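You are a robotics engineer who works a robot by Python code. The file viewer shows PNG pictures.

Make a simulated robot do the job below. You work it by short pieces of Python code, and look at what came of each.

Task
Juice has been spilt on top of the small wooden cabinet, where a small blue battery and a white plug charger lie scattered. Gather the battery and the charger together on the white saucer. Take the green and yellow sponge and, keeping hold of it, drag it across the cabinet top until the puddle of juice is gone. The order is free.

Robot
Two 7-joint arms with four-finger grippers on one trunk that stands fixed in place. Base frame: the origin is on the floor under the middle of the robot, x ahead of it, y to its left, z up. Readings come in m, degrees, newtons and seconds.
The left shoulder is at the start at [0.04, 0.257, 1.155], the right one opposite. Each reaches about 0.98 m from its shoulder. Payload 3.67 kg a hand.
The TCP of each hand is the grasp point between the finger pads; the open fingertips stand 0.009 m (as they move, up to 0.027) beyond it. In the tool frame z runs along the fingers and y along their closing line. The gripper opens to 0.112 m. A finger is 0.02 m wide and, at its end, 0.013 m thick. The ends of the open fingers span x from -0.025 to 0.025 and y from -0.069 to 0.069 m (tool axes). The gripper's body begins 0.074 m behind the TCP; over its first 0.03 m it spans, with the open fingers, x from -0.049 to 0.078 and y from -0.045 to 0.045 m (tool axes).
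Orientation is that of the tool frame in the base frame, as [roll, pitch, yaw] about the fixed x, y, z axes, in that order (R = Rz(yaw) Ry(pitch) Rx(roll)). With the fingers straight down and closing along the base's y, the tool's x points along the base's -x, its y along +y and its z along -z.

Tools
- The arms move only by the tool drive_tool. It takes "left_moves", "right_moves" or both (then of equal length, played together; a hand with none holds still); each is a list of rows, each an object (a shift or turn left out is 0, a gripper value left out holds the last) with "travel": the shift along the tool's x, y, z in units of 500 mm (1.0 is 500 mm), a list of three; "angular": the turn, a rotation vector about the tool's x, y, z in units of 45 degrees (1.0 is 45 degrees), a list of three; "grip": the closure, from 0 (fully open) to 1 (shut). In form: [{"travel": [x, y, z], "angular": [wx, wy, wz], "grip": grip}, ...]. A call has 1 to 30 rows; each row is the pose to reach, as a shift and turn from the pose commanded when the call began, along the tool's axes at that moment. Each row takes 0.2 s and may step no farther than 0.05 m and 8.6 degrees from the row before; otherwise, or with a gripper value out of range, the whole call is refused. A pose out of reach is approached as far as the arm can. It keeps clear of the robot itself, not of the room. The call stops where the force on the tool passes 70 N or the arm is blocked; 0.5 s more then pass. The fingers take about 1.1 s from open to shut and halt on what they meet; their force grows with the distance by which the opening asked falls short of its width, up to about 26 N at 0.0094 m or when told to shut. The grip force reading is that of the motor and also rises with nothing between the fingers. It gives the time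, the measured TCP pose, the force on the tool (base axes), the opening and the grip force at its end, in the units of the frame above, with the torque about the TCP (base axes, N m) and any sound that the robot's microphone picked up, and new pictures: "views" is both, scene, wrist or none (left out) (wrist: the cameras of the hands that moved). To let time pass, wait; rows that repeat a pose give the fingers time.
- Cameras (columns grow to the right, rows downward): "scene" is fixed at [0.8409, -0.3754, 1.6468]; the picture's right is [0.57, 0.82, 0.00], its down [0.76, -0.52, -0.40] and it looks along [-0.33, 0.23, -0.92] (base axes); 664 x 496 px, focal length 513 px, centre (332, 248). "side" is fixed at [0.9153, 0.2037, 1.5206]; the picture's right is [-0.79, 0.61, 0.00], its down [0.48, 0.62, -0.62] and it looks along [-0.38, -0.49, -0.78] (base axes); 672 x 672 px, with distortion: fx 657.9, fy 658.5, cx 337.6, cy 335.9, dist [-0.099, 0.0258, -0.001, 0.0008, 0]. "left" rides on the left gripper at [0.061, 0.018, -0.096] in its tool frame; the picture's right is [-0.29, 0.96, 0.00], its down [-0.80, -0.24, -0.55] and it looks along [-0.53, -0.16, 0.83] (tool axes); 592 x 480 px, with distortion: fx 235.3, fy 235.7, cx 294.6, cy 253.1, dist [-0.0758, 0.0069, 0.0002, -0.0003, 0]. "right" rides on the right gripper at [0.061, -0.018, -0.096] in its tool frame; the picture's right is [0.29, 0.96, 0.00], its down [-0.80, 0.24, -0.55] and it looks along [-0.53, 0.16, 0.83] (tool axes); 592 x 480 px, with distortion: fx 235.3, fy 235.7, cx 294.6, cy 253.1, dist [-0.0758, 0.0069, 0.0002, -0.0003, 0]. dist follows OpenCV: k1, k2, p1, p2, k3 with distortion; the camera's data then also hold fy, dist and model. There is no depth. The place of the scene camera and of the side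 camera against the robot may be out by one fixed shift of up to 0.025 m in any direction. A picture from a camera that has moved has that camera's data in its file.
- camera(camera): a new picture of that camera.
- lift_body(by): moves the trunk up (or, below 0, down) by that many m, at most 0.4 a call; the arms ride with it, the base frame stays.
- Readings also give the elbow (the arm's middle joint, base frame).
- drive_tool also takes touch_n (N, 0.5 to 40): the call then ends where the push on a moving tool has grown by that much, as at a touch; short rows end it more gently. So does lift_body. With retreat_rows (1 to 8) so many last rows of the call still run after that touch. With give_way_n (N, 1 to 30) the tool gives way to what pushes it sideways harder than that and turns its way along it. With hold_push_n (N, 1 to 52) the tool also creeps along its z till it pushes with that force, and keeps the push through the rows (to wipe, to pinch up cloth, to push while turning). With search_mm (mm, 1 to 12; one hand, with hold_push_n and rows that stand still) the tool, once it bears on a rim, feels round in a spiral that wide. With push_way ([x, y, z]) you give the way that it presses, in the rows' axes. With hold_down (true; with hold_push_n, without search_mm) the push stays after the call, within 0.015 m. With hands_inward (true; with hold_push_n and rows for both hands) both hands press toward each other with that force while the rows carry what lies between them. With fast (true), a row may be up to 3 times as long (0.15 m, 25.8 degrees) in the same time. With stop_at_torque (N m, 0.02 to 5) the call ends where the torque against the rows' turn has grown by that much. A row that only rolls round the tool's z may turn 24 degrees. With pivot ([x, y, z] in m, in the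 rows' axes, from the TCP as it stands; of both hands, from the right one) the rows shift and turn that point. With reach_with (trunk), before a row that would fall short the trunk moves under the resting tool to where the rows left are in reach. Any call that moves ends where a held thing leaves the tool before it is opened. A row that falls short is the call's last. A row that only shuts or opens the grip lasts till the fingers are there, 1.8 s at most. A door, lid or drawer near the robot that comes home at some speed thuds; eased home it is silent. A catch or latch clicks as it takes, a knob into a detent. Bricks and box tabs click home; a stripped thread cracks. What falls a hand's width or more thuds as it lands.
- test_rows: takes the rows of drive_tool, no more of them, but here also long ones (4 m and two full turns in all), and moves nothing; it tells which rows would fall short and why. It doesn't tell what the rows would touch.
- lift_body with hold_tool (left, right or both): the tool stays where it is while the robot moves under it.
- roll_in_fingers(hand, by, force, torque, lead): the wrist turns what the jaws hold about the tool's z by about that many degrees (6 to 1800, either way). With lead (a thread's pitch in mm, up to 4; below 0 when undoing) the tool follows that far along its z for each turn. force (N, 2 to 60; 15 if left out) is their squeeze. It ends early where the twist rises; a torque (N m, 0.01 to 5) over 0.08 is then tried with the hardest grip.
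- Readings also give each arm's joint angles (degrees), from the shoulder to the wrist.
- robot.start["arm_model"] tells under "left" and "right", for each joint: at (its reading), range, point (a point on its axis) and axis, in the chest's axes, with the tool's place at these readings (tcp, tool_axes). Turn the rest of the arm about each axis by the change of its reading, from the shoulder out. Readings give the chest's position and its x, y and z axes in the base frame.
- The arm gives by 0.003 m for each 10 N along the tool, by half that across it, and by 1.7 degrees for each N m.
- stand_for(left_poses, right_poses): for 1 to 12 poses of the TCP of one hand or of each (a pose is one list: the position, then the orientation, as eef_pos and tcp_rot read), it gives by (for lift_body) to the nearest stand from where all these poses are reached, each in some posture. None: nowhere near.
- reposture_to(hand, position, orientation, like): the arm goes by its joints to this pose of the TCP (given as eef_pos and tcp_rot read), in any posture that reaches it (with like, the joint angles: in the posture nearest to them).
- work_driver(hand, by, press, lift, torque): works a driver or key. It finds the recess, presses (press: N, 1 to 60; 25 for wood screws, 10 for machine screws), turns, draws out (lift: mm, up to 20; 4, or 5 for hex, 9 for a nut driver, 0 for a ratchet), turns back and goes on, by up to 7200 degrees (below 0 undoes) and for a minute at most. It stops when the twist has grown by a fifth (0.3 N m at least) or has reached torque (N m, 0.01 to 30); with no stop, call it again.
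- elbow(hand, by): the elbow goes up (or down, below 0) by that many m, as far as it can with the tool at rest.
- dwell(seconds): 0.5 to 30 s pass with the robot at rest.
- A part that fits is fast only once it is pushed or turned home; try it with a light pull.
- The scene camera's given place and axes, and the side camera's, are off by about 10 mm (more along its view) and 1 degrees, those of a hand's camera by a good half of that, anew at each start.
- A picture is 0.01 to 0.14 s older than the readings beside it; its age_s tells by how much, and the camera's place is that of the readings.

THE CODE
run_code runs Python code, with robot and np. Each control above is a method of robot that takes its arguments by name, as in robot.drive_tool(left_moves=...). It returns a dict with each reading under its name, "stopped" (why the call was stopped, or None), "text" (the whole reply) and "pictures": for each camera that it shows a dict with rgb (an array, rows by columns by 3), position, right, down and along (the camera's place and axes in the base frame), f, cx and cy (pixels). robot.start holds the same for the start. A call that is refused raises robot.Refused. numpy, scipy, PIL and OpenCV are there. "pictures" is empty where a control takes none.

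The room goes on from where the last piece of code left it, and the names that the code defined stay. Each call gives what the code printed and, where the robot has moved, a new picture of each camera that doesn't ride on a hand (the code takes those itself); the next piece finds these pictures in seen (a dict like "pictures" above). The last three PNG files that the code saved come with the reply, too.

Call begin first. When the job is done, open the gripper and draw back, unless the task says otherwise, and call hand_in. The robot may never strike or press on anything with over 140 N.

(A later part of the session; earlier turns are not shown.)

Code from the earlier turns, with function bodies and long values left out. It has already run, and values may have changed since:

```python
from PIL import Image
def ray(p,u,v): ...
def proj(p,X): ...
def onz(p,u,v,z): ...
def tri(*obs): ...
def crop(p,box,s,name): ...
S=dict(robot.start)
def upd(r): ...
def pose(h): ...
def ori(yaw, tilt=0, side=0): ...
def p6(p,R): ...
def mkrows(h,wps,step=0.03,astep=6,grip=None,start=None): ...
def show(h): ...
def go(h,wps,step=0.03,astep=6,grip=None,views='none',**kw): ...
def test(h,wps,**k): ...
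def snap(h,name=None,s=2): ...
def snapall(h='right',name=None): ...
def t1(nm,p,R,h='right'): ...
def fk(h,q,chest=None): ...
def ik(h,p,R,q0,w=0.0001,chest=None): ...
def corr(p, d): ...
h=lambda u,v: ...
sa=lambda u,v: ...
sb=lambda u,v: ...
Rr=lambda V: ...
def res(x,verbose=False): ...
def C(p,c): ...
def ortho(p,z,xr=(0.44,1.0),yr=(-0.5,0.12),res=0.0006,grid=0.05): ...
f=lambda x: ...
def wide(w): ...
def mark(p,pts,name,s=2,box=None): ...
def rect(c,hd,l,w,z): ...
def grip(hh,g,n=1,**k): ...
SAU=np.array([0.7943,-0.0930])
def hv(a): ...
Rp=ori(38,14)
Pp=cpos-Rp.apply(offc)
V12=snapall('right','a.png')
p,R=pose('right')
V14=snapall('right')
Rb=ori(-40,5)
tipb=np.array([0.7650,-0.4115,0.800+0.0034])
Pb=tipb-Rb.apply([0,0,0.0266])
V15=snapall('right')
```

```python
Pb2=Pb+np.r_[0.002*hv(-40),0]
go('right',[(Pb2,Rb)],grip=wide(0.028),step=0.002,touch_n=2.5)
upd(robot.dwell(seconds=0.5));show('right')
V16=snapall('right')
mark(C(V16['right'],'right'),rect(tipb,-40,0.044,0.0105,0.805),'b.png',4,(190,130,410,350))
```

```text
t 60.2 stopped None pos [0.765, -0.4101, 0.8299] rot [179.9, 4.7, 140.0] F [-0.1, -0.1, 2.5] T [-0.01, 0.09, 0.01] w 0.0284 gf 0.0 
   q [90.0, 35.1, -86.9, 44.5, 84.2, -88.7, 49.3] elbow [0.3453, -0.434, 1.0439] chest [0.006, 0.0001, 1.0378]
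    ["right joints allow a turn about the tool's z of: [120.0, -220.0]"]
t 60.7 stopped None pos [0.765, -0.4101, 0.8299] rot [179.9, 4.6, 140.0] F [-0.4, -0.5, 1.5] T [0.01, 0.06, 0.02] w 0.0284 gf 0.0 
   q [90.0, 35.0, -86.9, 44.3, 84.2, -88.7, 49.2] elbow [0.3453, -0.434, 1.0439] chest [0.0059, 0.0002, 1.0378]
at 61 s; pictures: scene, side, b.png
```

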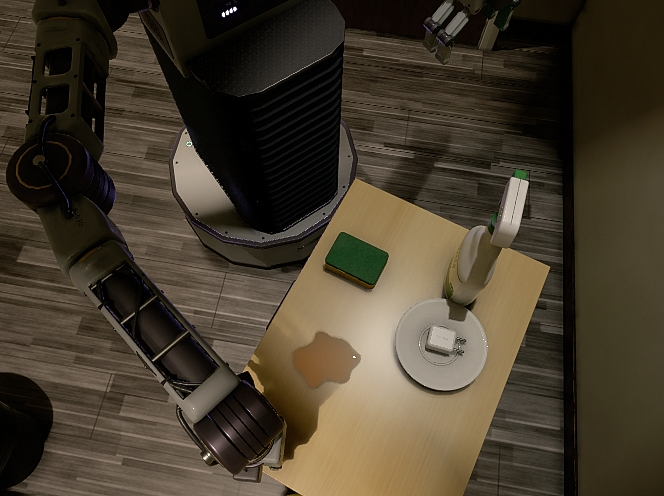

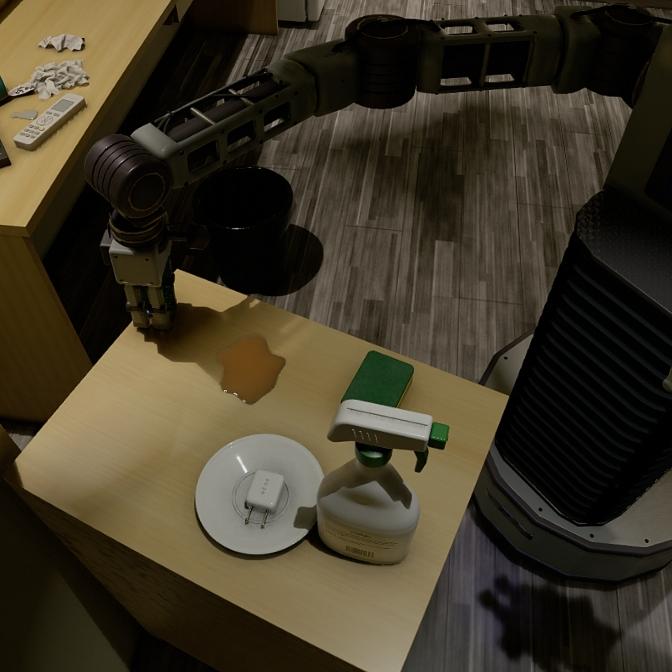

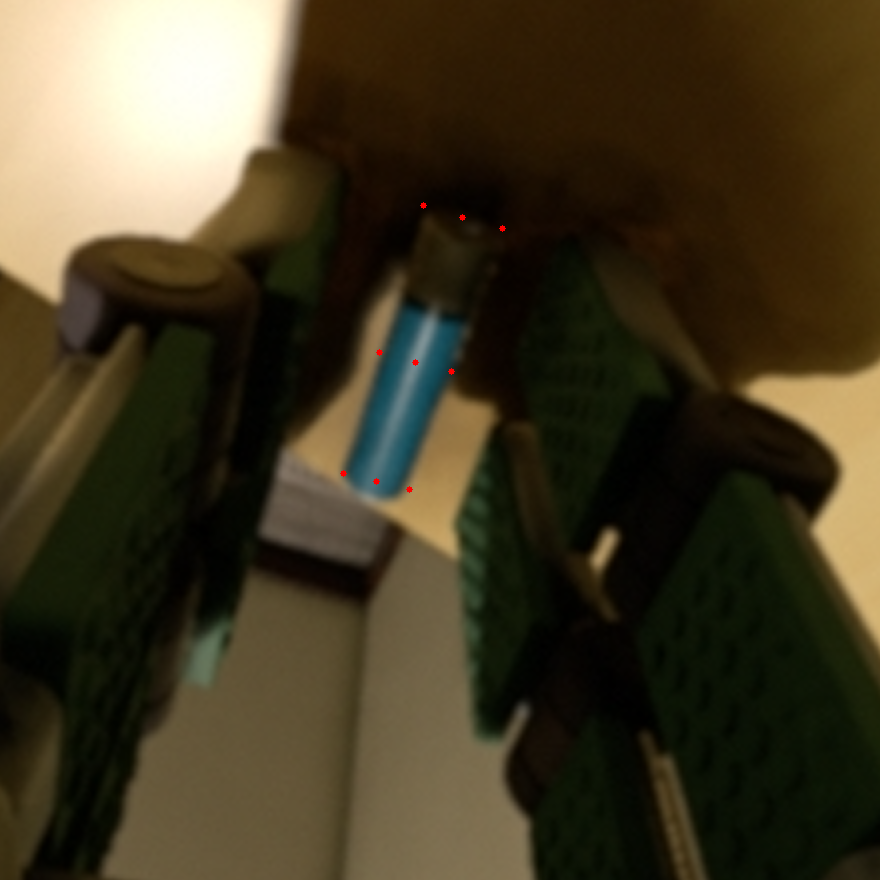

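```python
p,R=pose('right')
go('right',[(p+[0,0,0.0008],R)])
r=upd(robot.drive_tool(right_moves=[{'grip':wide(w)} for w in(0.02,0.014,0.008,0.003,0.003)],views='none'));show('right')
Gb=pose('right')
V17=snapall('right');crop(V17['right'],(190,130,410,350),4,'a.png')
go('right',[(Gb[0]+[0,0,0.015],Gb[1])],step=0.005)
V18=snapall('right');crop(V18['right'],(190,130,410,350),4,'b.png')
```

```text
t 61.7 stopped None pos [0.7658, -0.4107, 0.8296] rot [179.9, 4.7, 140.0] F [-0.2, -0.4, -0.3] T [0.0, 0.03, 0.01] w 0.0284 gf 0.1 
   q [90.0, 34.9, -86.8, 44.3, 84.1, -88.7, 49.3] elbow [0.3466, -0.4324, 1.039] chest [0.0061, 0.0001, 1.0378]
    ["right joints allow a turn about the tool's z of: [120.0, -220.0]"]
t 63.6 stopped None pos [0.7656, -0.411, 0.8301] rot [-180.0, 4.6, 140.1] F [-0.5, -0.3, 1.5] T [0.06, 0.02, 0.02] w 0.0102 gf 16.5 
   q [90.0, 34.8, -86.7, 44.0, 84.1, -88.9, 49.1] elbow [0.3456, -0.4281, 1.0408] chest [0.0059, 0.0003, 1.0378]
t 64.9 stopped None pos [0.7648, -0.4091, 0.8453] rot [180.0, 4.6, 140.1] F [0.4, 1.1, -0.2] T [-0.02, -0.01, 0.02] w 0.0102 gf 16.2 
   q [91.0, 34.7, -86.2, 44.2, 83.8, -90.3, 49.2] elbow [0.3436, -0.4273, 1.0486] chest [0.0061, 0.0002, 1.0378]
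    ["right joints allow a turn about the tool's z of: [120.0, -220.0]"]
at 65 s; pictures: scene, side, a.png, b.png
```

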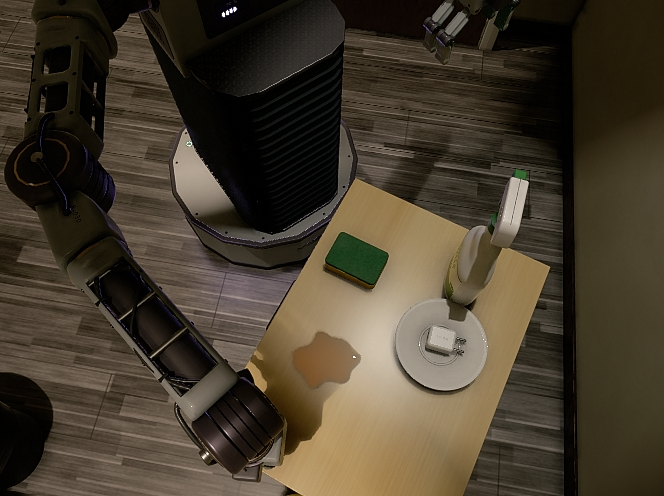

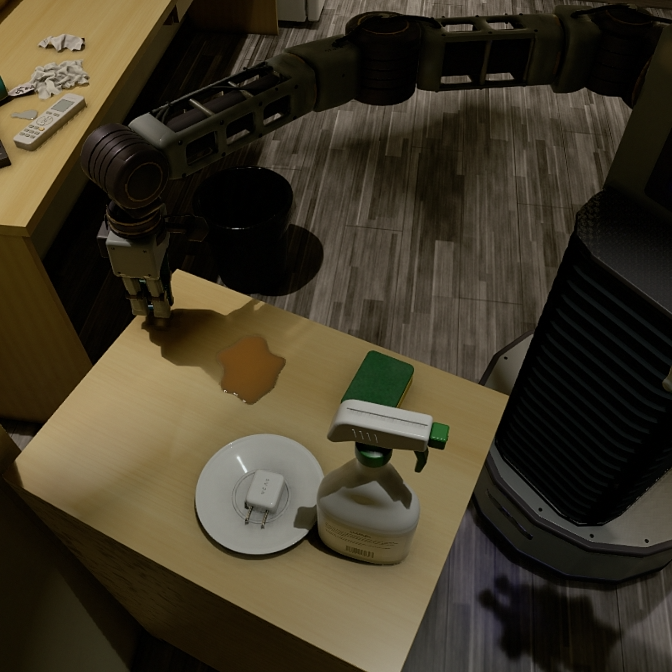

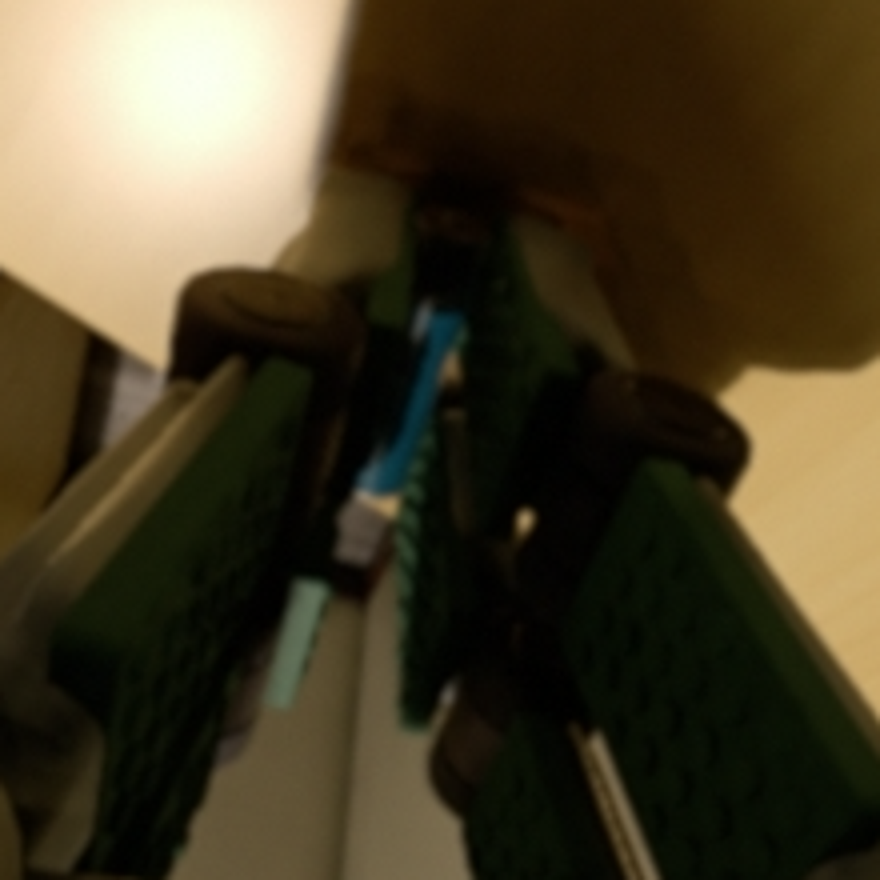

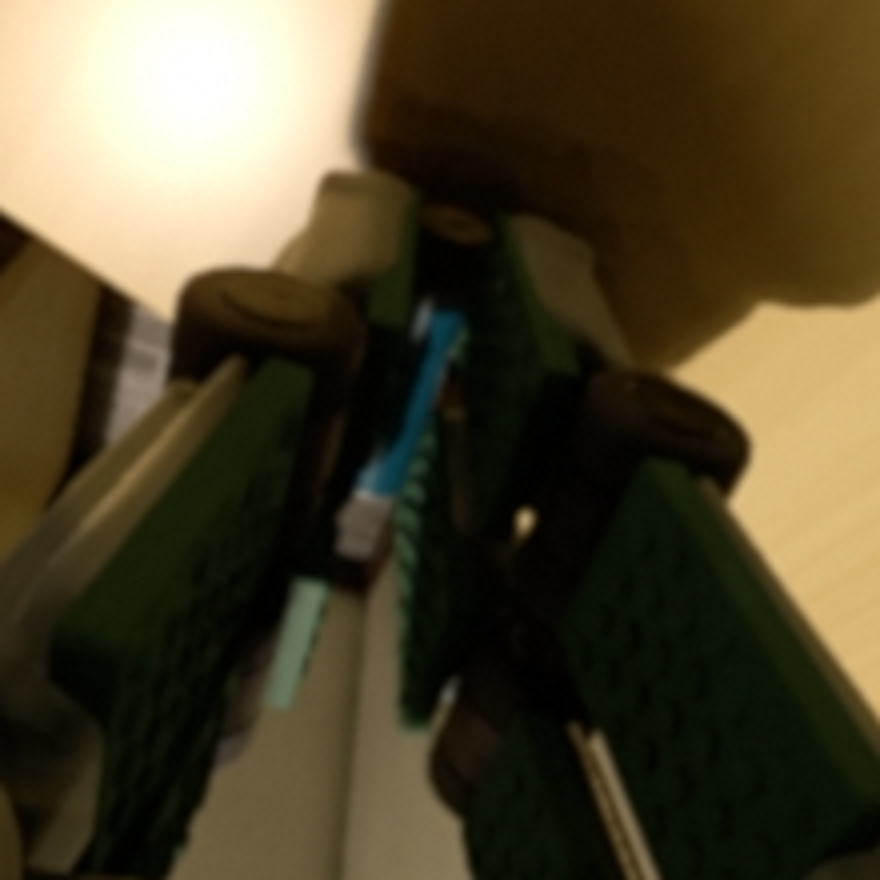

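```python
Image.fromarray(ortho(C(V18['scene'],'scene'),0.828,xr=(0.70,0.89),yr=(-0.19,0.0),res=0.0003,grid=0.02)).save('b.png')
offb=Gb[1].inv().apply(np.array([0.7660,-0.4120,0.8052])-Gb[0]);print(offb)
Rq=ori(38,7,-6)
bpos=np.r_[SAU+0.040*hv(-52),0.8052+0.0052+0.004]
Pq=bpos-Rq.apply(offb);print(Pq)
w=[([0.745,-0.37,0.885],None),([0.765,-0.22,0.885],Rq),(Pq+[0,0,0.035],Rq)]
test('right',w+[(Pq,Rq)])
go('right',w,step=0.025)
V19=snapall('right','a.png')
```

```text
[ 0.00105169 -0.00051059  0.02489585]
[ 0.81546162 -0.12328067  0.83905011]
every row is in reach
t 69.8 stopped None pos [0.8161, -0.1221, 0.8732] rot [-173.6, 7.0, -142.0] F [-0.3, -0.9, 0.2] T [-0.01, -0.01, 0.0] w 0.0102 gf 16.2 
   q [94.0, 2.0, -88.1, 23.4, 85.6, -85.5, -16.1] elbow [0.3883, -0.2346, 1.0685] chest [0.0065, 0.001, 1.0399]
    ["right joints allow a turn about the tool's z of: [190.0, -150.0]"]
at 70 s; pictures: scene, side, b.png, a.png
```

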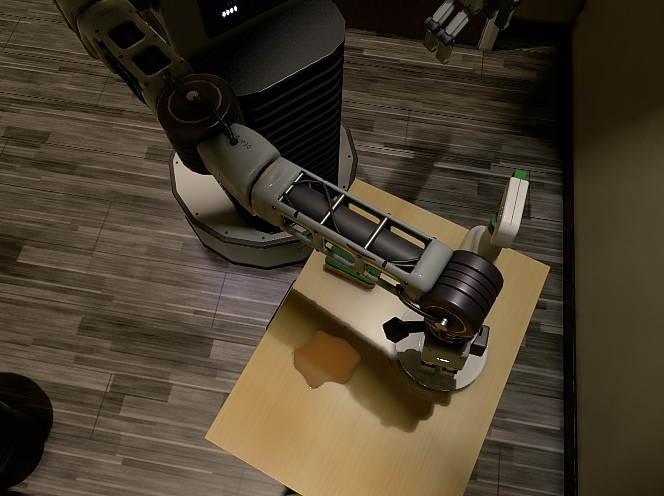

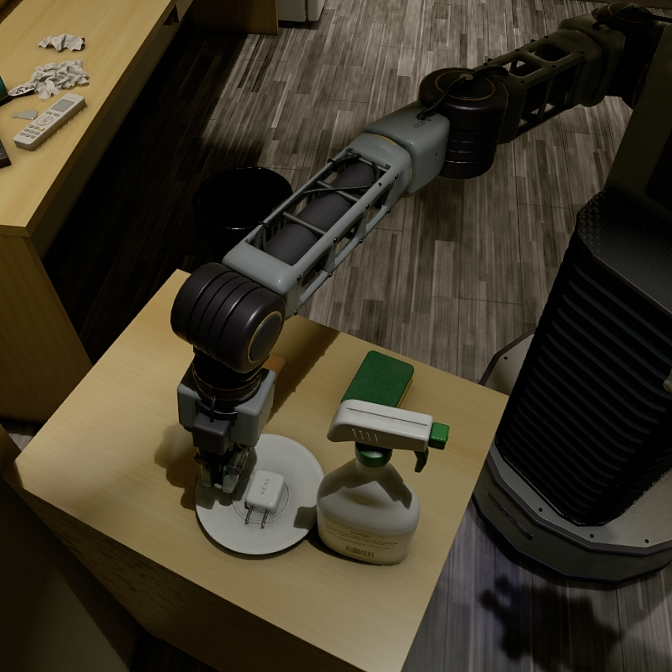

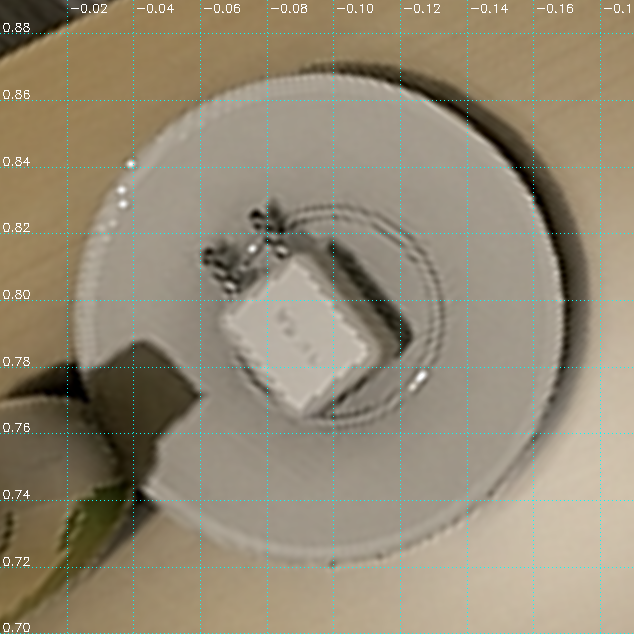

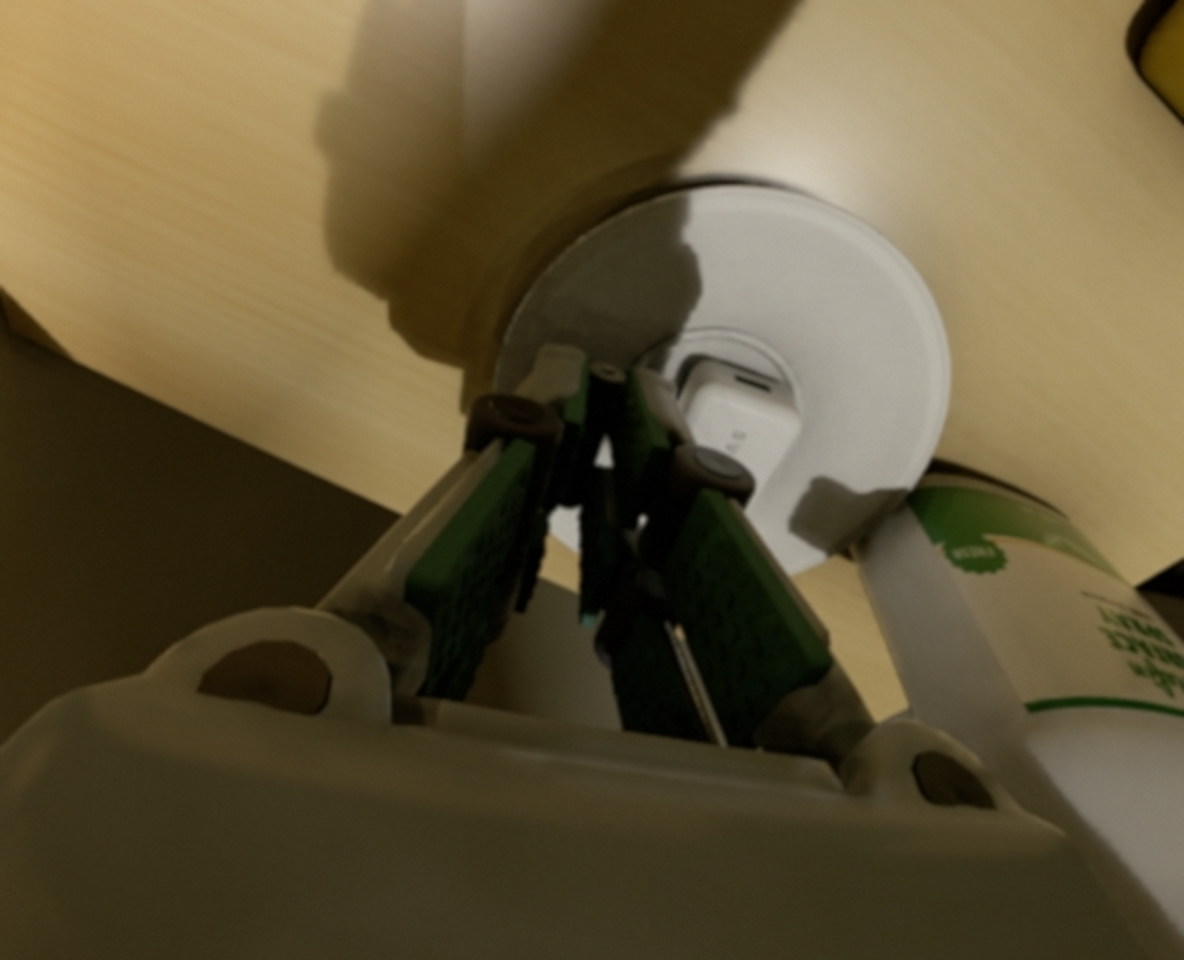

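```python
def zs(xy): return 0.8052+max(0,np.linalg.norm(xy-SAU)-0.032)*(0.8217-0.8052)/(0.072-0.032)
bpos=np.r_[SAU+0.0385*hv(-52)+0.003*hv(38),0.8145]
Pq=bpos-Rq.apply(offb)
cl=[]
for x in(0.025,-0.025):
    for y in(-0.018,0.018):
        c=Pq+Rq.apply([x,y,0.027]);cl.append(c[2]-zs(c[:2]))
print(np.round(cl,4));Pq[2]+=0.0005-min(cl);print(Pq,'battery centre z',(Pq+Rq.apply(offb)).round(4))
go('right',[(Pq+[0,0,0.012],Rq)],step=0.008)
go('right',[(Pq,Rq)],step=0.001,touch_n=1.5)
V20=snapall('right','a.png');crop(V20['side'],(170,380,400,590),4,'b.png')
```

```text
[-0.0054  0.0024 -0.0006  0.007 ]
[ 0.81690216 -0.12025167  0.84500812] battery centre z [ 0.8204 -0.1215  0.8204]
t 70.9 stopped None pos [0.8193, -0.1198, 0.8565] rot [-174.1, 6.8, -142.0] F [0.5, -0.8, -0.7] T [0.02, 0.03, -0.01] w 0.0102 gf 16.3 
   q [92.8, -2.0, -87.7, 15.9, 85.4, -84.6, -19.7] elbow [0.3901, -0.212, 1.0567] chest [0.0065, 0.0012, 1.0399]
    ["right joints allow a turn about the tool's z of: [190.0, -150.0]"]
t 74.4 stopped None pos [0.814, -0.1232, 0.8449] rot [-174.1, 7.2, -141.9] F [0.0, 0.8, 0.1] T [-0.03, -0.01, -0.02] w 0.0102 gf 16.2 
   q [91.7, 4.0, -87.7, 27.0, 84.7, -83.9, -14.5] elbow [0.3943, -0.249, 1.0509] chest [0.0065, 0.001, 1.0399]
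    ["right joints allow a turn about the tool's z of: [180.0, -150.0]"]
at 74 s; pictures: scene, side, a.png, b.png
```

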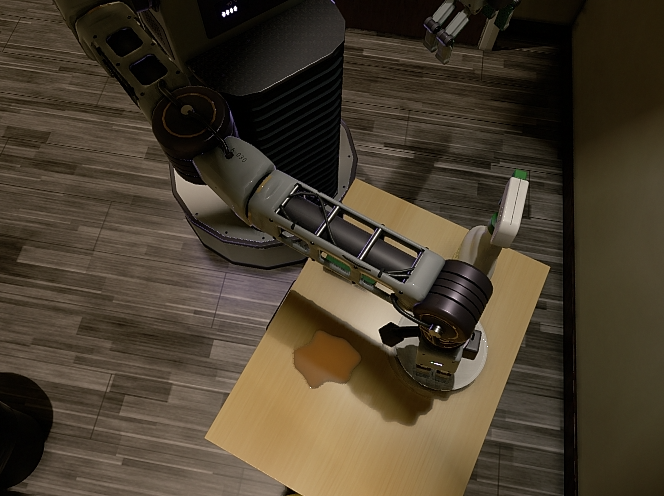

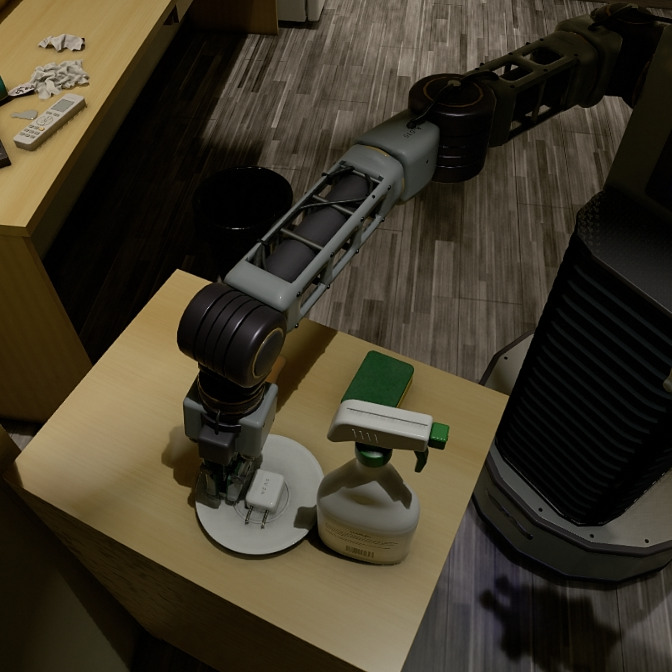

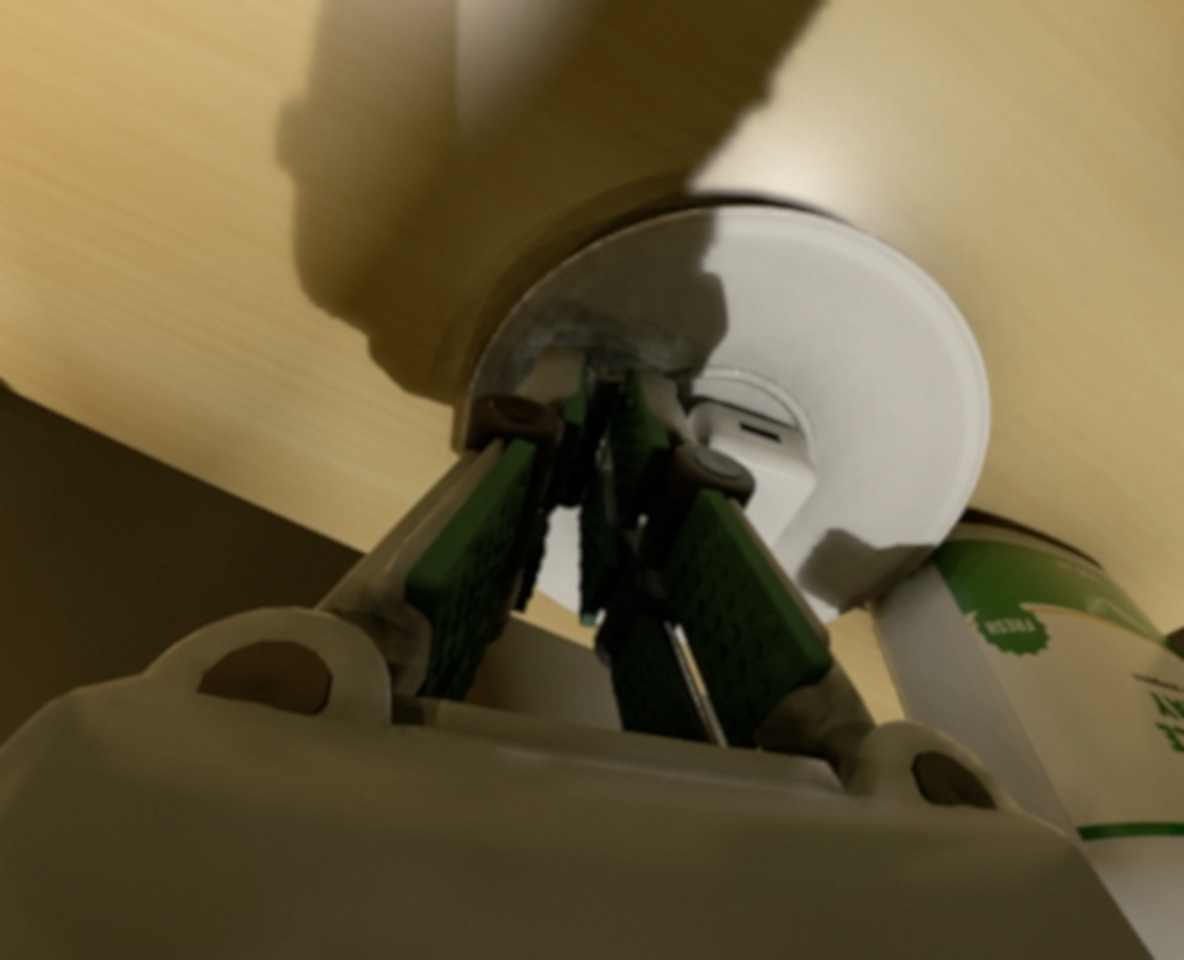

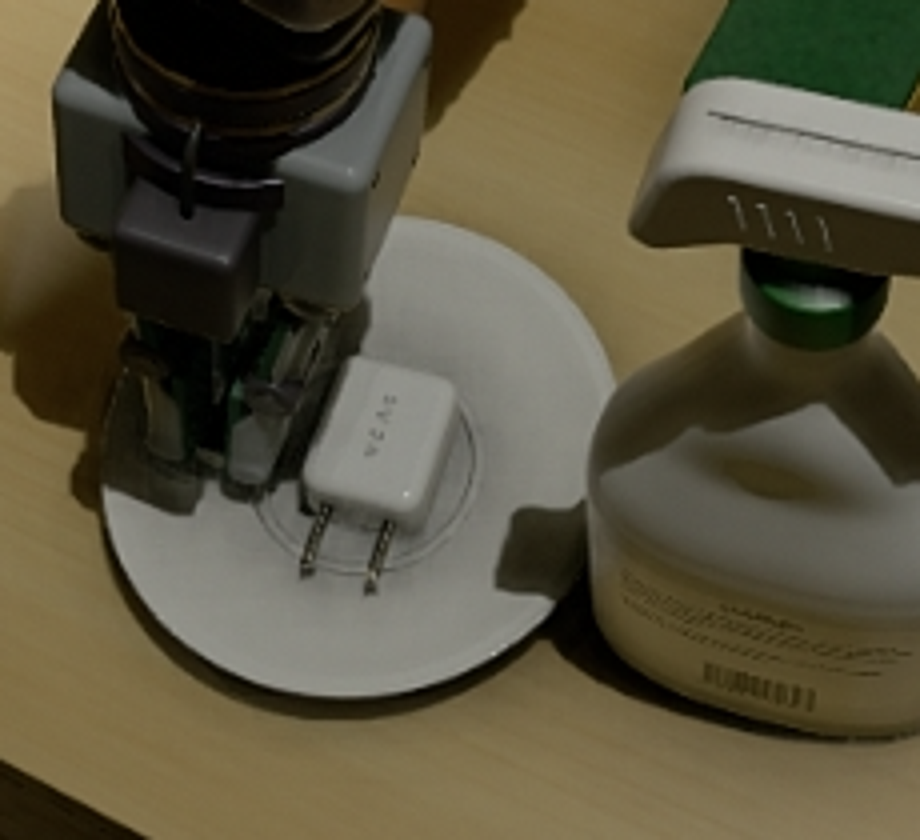

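```python
p,R=pose('right')
go('right',[(p+np.r_[0.0045*hv(128),-0.001],R),(p+np.r_[0.0045*hv(128),-0.005],R)],step=0.001,touch_n=1.5)
upd(robot.dwell(seconds=0.5));show('right')
V21=snapall('right','a.png');crop(V21['side'],(170,380,400,590),4,'b.png')
```

```text
t 77.0 stopped stopped in row 10 (right hand): the force on the tool changed by as much as was asked; the commanded pose now lies on the row's line, as far along as the tool got pos [0.809, -0.1192, 0.8413] rot [-174.1, 7.1, -141.9] F [-0.2, 1.0, 0.1] T [0.0, 0.01, -0.01] w 0.0102 gf 16.1 
   q [91.3, 5.1, -87.5, 29.7, 84.3, -83.8, -13.0] elbow [0.3938, -0.258, 1.0477] chest [0.0066, 0.0012, 1.0398]
    ["right joints allow a turn about the tool's z of: [180.0, -150.0]", "stopped in row 10 (right hand): the force on the tool changed by as much as was asked; the commanded pose now lies on the row's line, as far along as the tool got"]
t 77.5 stopped None pos [0.809, -0.1193, 0.8415] rot [-174.1, 7.1, -141.9] F [0.7, 0.2, 0.4] T [-0.02, 0.0, 0.02] w 0.0102 gf 16.6 
   q [91.3, 5.2, -87.5, 29.7, 84.3, -83.8, -13.0] elbow [0.3938, -0.258, 1.0477] chest [0.0066, 0.0012, 1.0399]
at 78 s; pictures: scene, side, a.png, b.png
```

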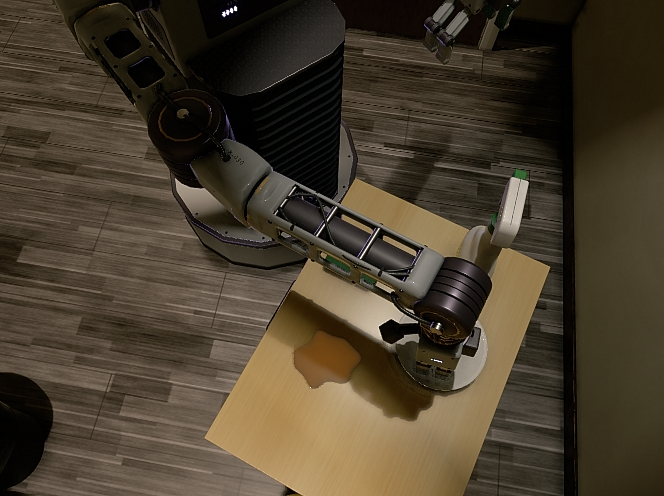

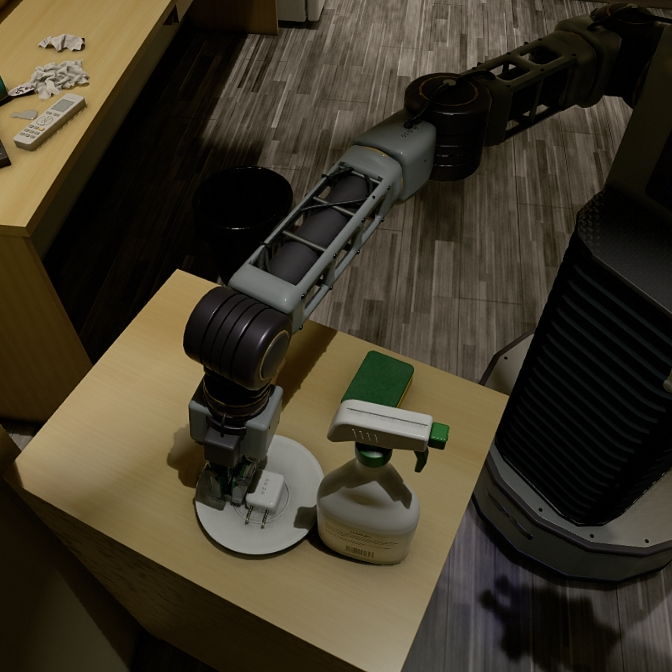

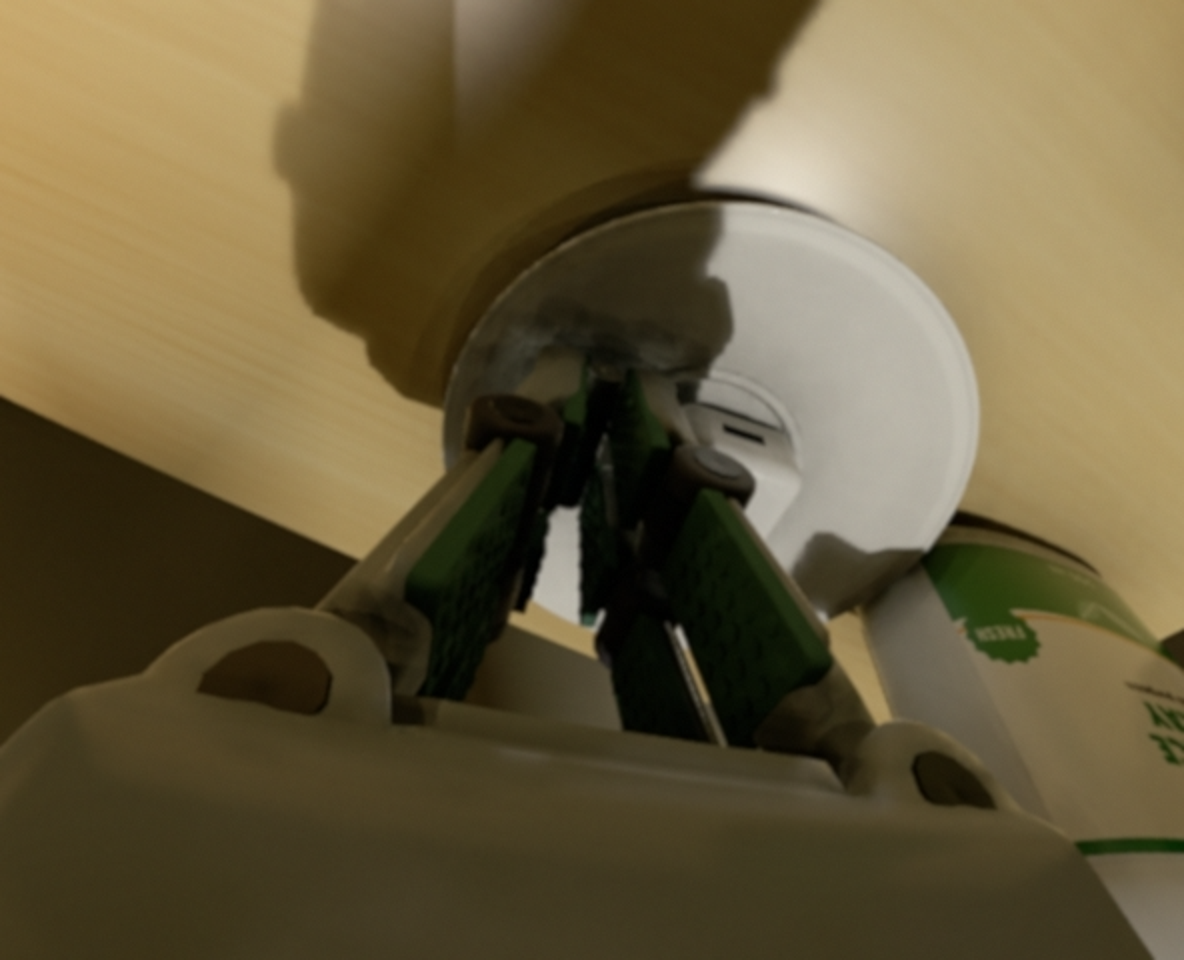

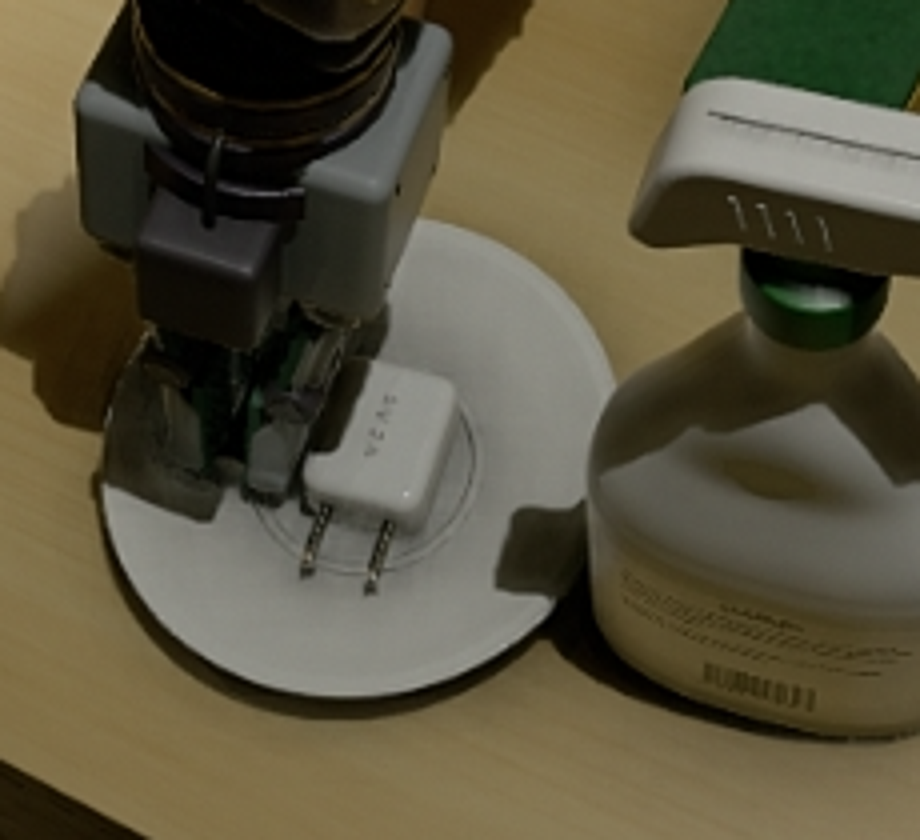

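```python
grip('right',wide(0.0145),4)
print(S['text'][-300:])
p,R=pose('right')
go('right',[(p+[0,0,0.012],R)],step=0.002)
print([l for l in S['text'].split('\n') if 'sound' in l or 'heard' in l])
go('right',[(p+[-0.003,-0.003,0.05],R)],step=0.012)
V22=snapall('right')
go('right',[([0.74,-0.20,0.92],ori(35,5))],step=0.025)
V23=snapall('right','a.png');crop(V23['side'],(170,380,400,590),4,'b.png')
```

```text
t 78.7 stopped None pos [0.8122, -0.1192, 0.843] rot [-174.2, 7.0, -142.1] F [-1.0, 2.6, 0.6] T [0.0, 0.04, 0.0] w 0.0148 gf 0.2 
   q [91.3, 4.5, -87.5, 28.4, 84.3, -83.9, -13.6] elbow [0.3907, -0.2511, 1.0519] chest [0.0063, 0.0014, 1.0399]
28.4, 84.3, -83.9, -13.6]
right_elbow: [0.3907, -0.2511, 1.0519]
right joints allow a turn about the tool's z of: [180.0, -150.0]
trunk travel left (down, up): [-0.16, 0.354]
chest position: [0.0063, 0.0014, 1.0399]
chest axes: [[1.0, 0.0001, -0.0051], [-0.0001, 1.0, -0.0012], [0.0051, 0.0012, 1.0]]
t 80.4 stopped None pos [0.8119, -0.1193, 0.8529] rot [-174.2, 7.1, -142.1] F [-0.4, 0.3, -0.1] T [0.04, 0.06, 0.02] w 0.0144 gf 0.0 
   q [92.1, 4.3, -87.0, 28.0, 84.2, -84.8, -13.9] elbow [0.3926, -0.251, 1.0534] chest [0.0065, 0.0012, 1.0399]
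    ["right joints allow a turn about the tool's z of: [180.0, -150.0]"]
[]
t 81.7 stopped None pos [0.809, -0.12, 0.8943] rot [-174.1, 7.0, -141.9] F [-0.1, 0.3, -0.1] T [-0.01, -0.03, -0.01] w 0.0144 gf 0.1 
   q [94.8, 4.5, -85.5, 28.4, 83.9, -88.1, -13.9] elbow [0.3915, -0.2514, 1.073] chest [0.0065, 0.0012, 1.0398]
    ["right joints allow a turn about the tool's z of: [180.0, -150.0]"]
t 83.8 stopped None pos [0.741, -0.202, 0.9185] rot [-179.7, 5.0, -145.0] F [0.6, 0.6, 0.6] T [0.02, -0.03, 0.0] w 0.0144 gf 0.0 
   q [95.9, 27.1, -83.9, 58.0, 89.7, -95.0, -3.8] elbow [0.3647, -0.387, 1.073] chest [0.0049, 0.0002, 1.035]
    ["right joints allow a turn about the tool's z of: [170.0, -160.0]"]
at 84 s; pictures: scene, side, a.png, b.png
```

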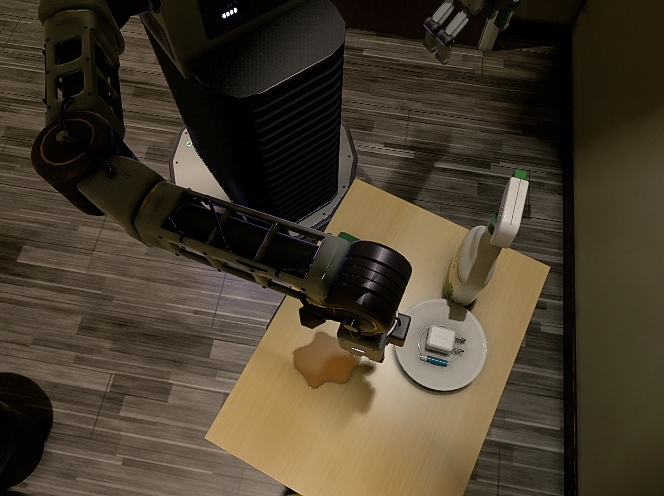

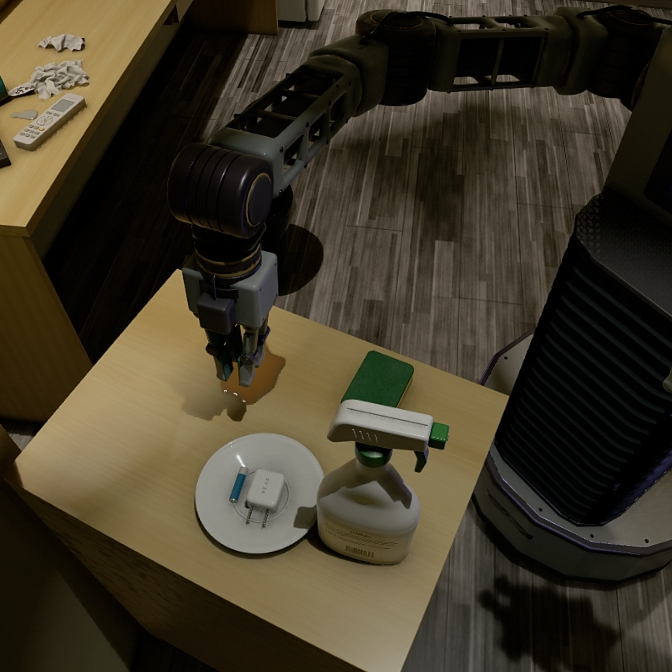

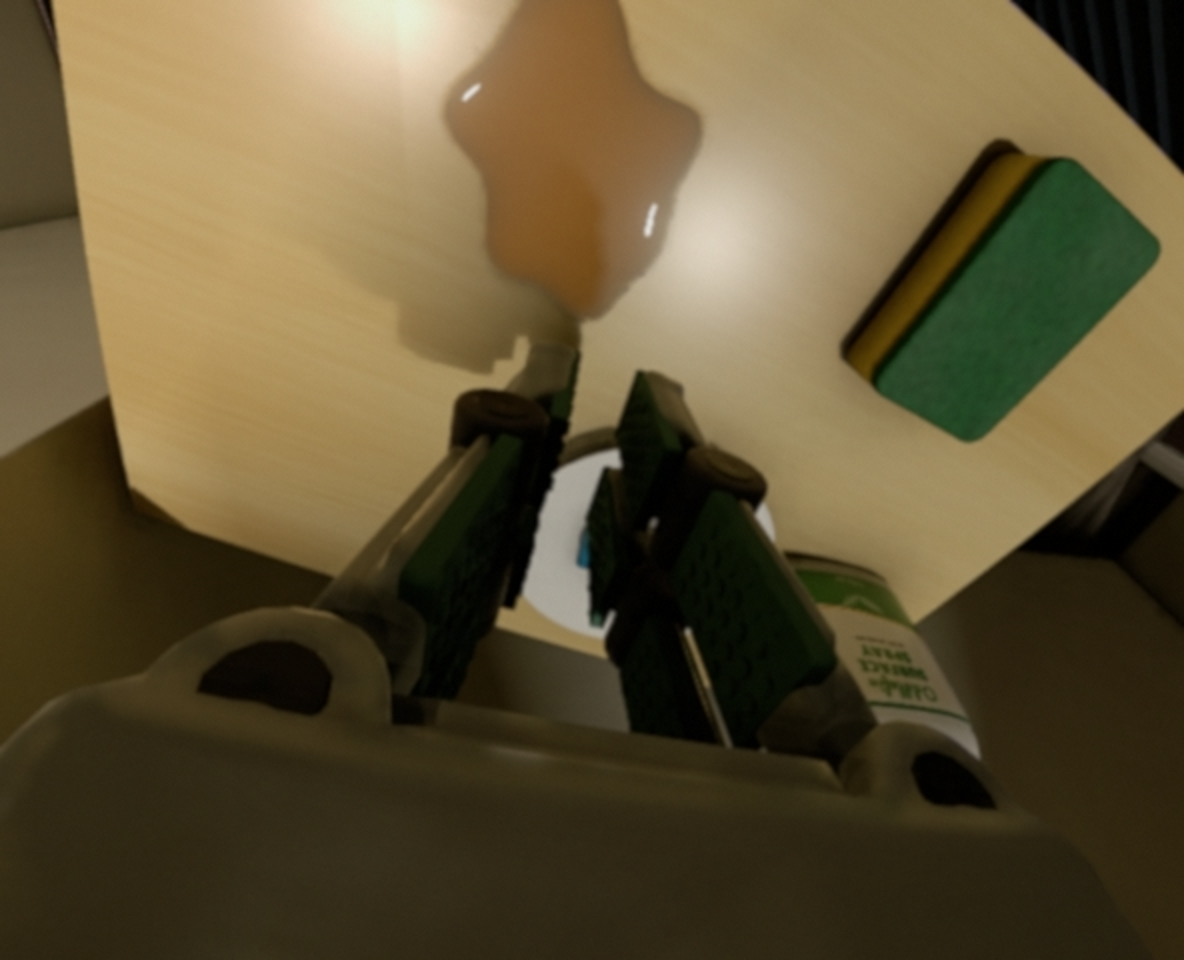

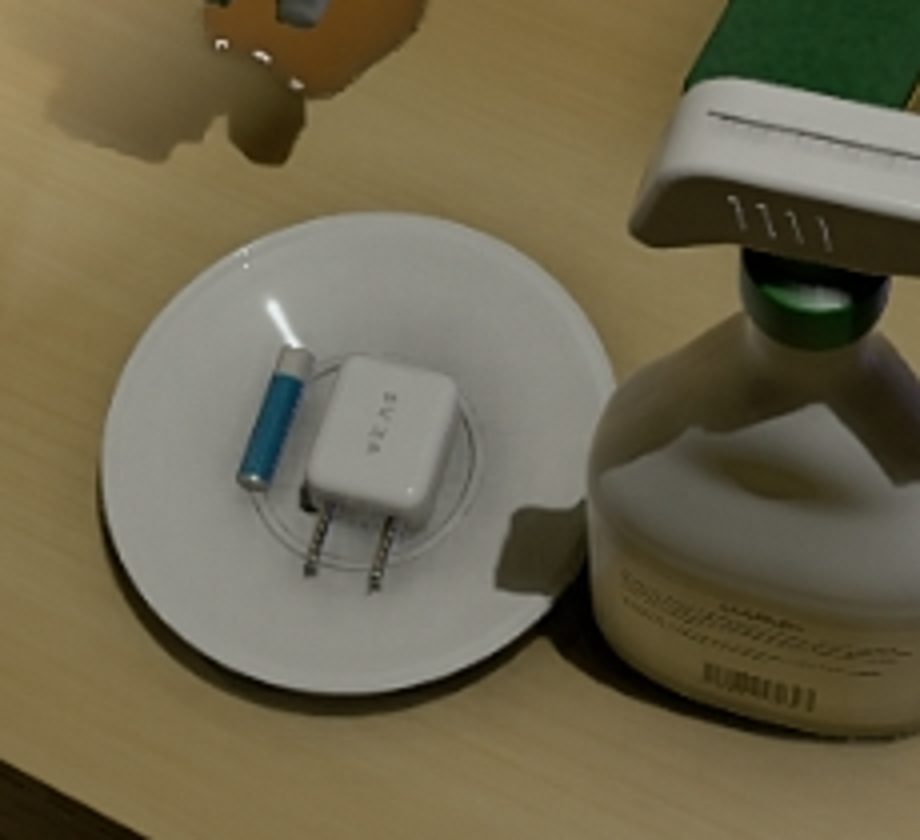

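```python
SP=np.array([0.601,-0.120]);Rs=ori(27)
go('right',[([SP[0],SP[1],0.89],Rs)],grip=wide(0.095),step=0.025)
upd(robot.dwell(seconds=0.5))
V24=snapall('right')
mark(C(V24['right'],'right'),rect(SP,27,0.093,0.064,0.830),'a.png',2)
```

```text
t 85.8 stopped None pos [0.5988, -0.1198, 0.8907] rot [179.7, -0.1, -153.0] F [-0.2, 0.3, 0.1] T [-0.02, 0.0, 0.01] w 0.095 gf 0.0 
   q [93.0, 34.8, -83.9, 90.4, 92.6, -97.6, 28.8] elbow [0.3434, -0.4303, 1.0612] chest [0.0051, 0.0005, 1.0391]
    ["right joints allow a turn about the tool's z of: [140.0, -200.0]"]
at 86 s; pictures: scene, side, a.png
```

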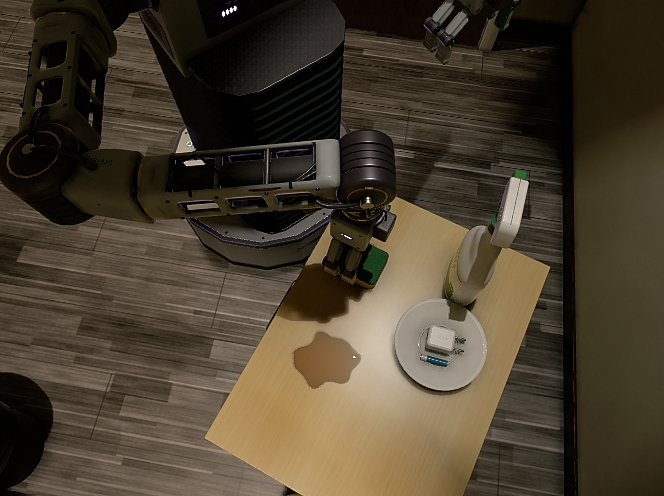

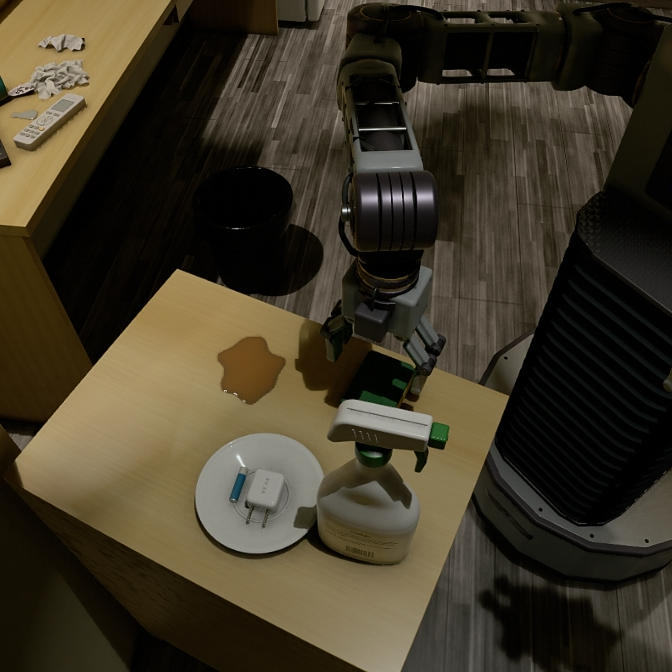

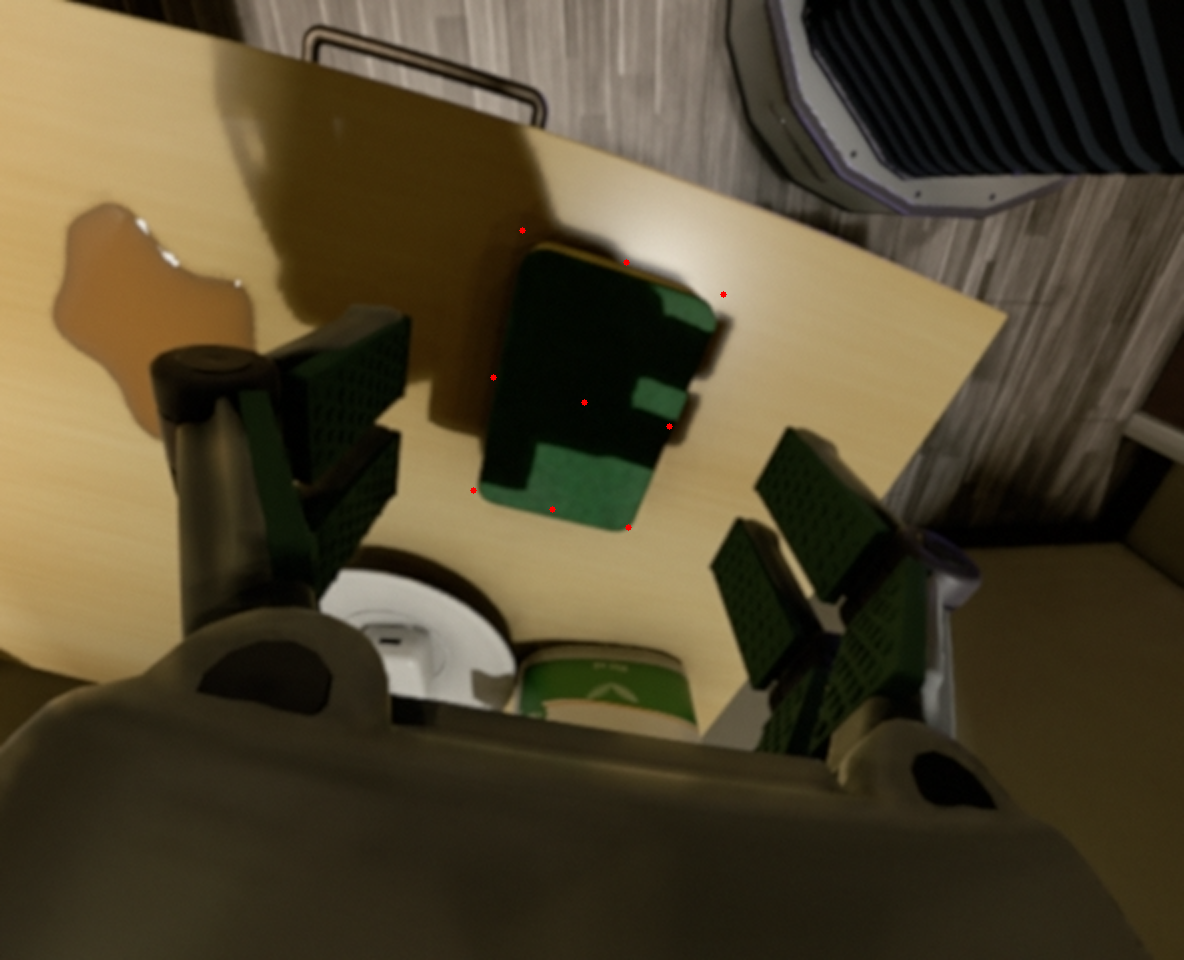

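```python
SP=np.array([0.6035,-0.1183])
go('right',[([SP[0],SP[1],0.86],Rs)],step=0.015)
go('right',[([SP[0],SP[1],0.8345],Rs)],step=0.004,touch_n=4,grip=wide(0.085))
r=upd(robot.drive_tool(right_moves=[{'grip':wide(w)} for w in(0.07,0.06,0.05,0.05)],views='none'));show('right')
V25=snapall('right','a.png');crop(V25['side'],(290,290,480,460),5,'b.png')
```

```text
t 87.3 stopped None pos [0.6056, -0.1191, 0.8597] rot [-179.7, 0.2, -153.4] F [-0.8, 0.5, 0.1] T [0.01, 0.03, 0.0] w 0.095 gf 0.0 
   q [90.6, 34.6, -84.9, 90.3, 90.1, -95.2, 29.1] elbow [0.3471, -0.4297, 1.0456] chest [0.0051, 0.0005, 1.0391]
    ["right joints allow a turn about the tool's z of: [140.0, -200.0]"]
t 89.1 stopped None pos [0.6022, -0.1179, 0.8338] rot [-179.9, 0.1, -152.8] F [0.0, 0.0, -0.2] T [-0.01, 0.01, 0.02] w 0.0849 gf 0.1 
   q [88.6, 34.8, -85.7, 90.9, 88.5, -93.4, 28.9] elbow [0.3465, -0.43, 1.0326] chest [0.005, 0.0006, 1.0391]
    ["right joints allow a turn about the tool's z of: [140.0, -200.0]"]
t 90.7 stopped None pos [0.6017, -0.1187, 0.8362] rot [179.8, -0.1, -152.8] F [0.0, -0.7, 1.1] T [-0.04, 0.03, -0.02] w 0.0528 gf 8.6 
   q [88.5, 34.8, -85.4, 90.6, 88.9, -93.5, 28.5] elbow [0.3471, -0.4322, 1.0349] chest [0.0047, 0.0006, 1.0391]
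at 91 s; pictures: scene, side, a.png, b.png
```

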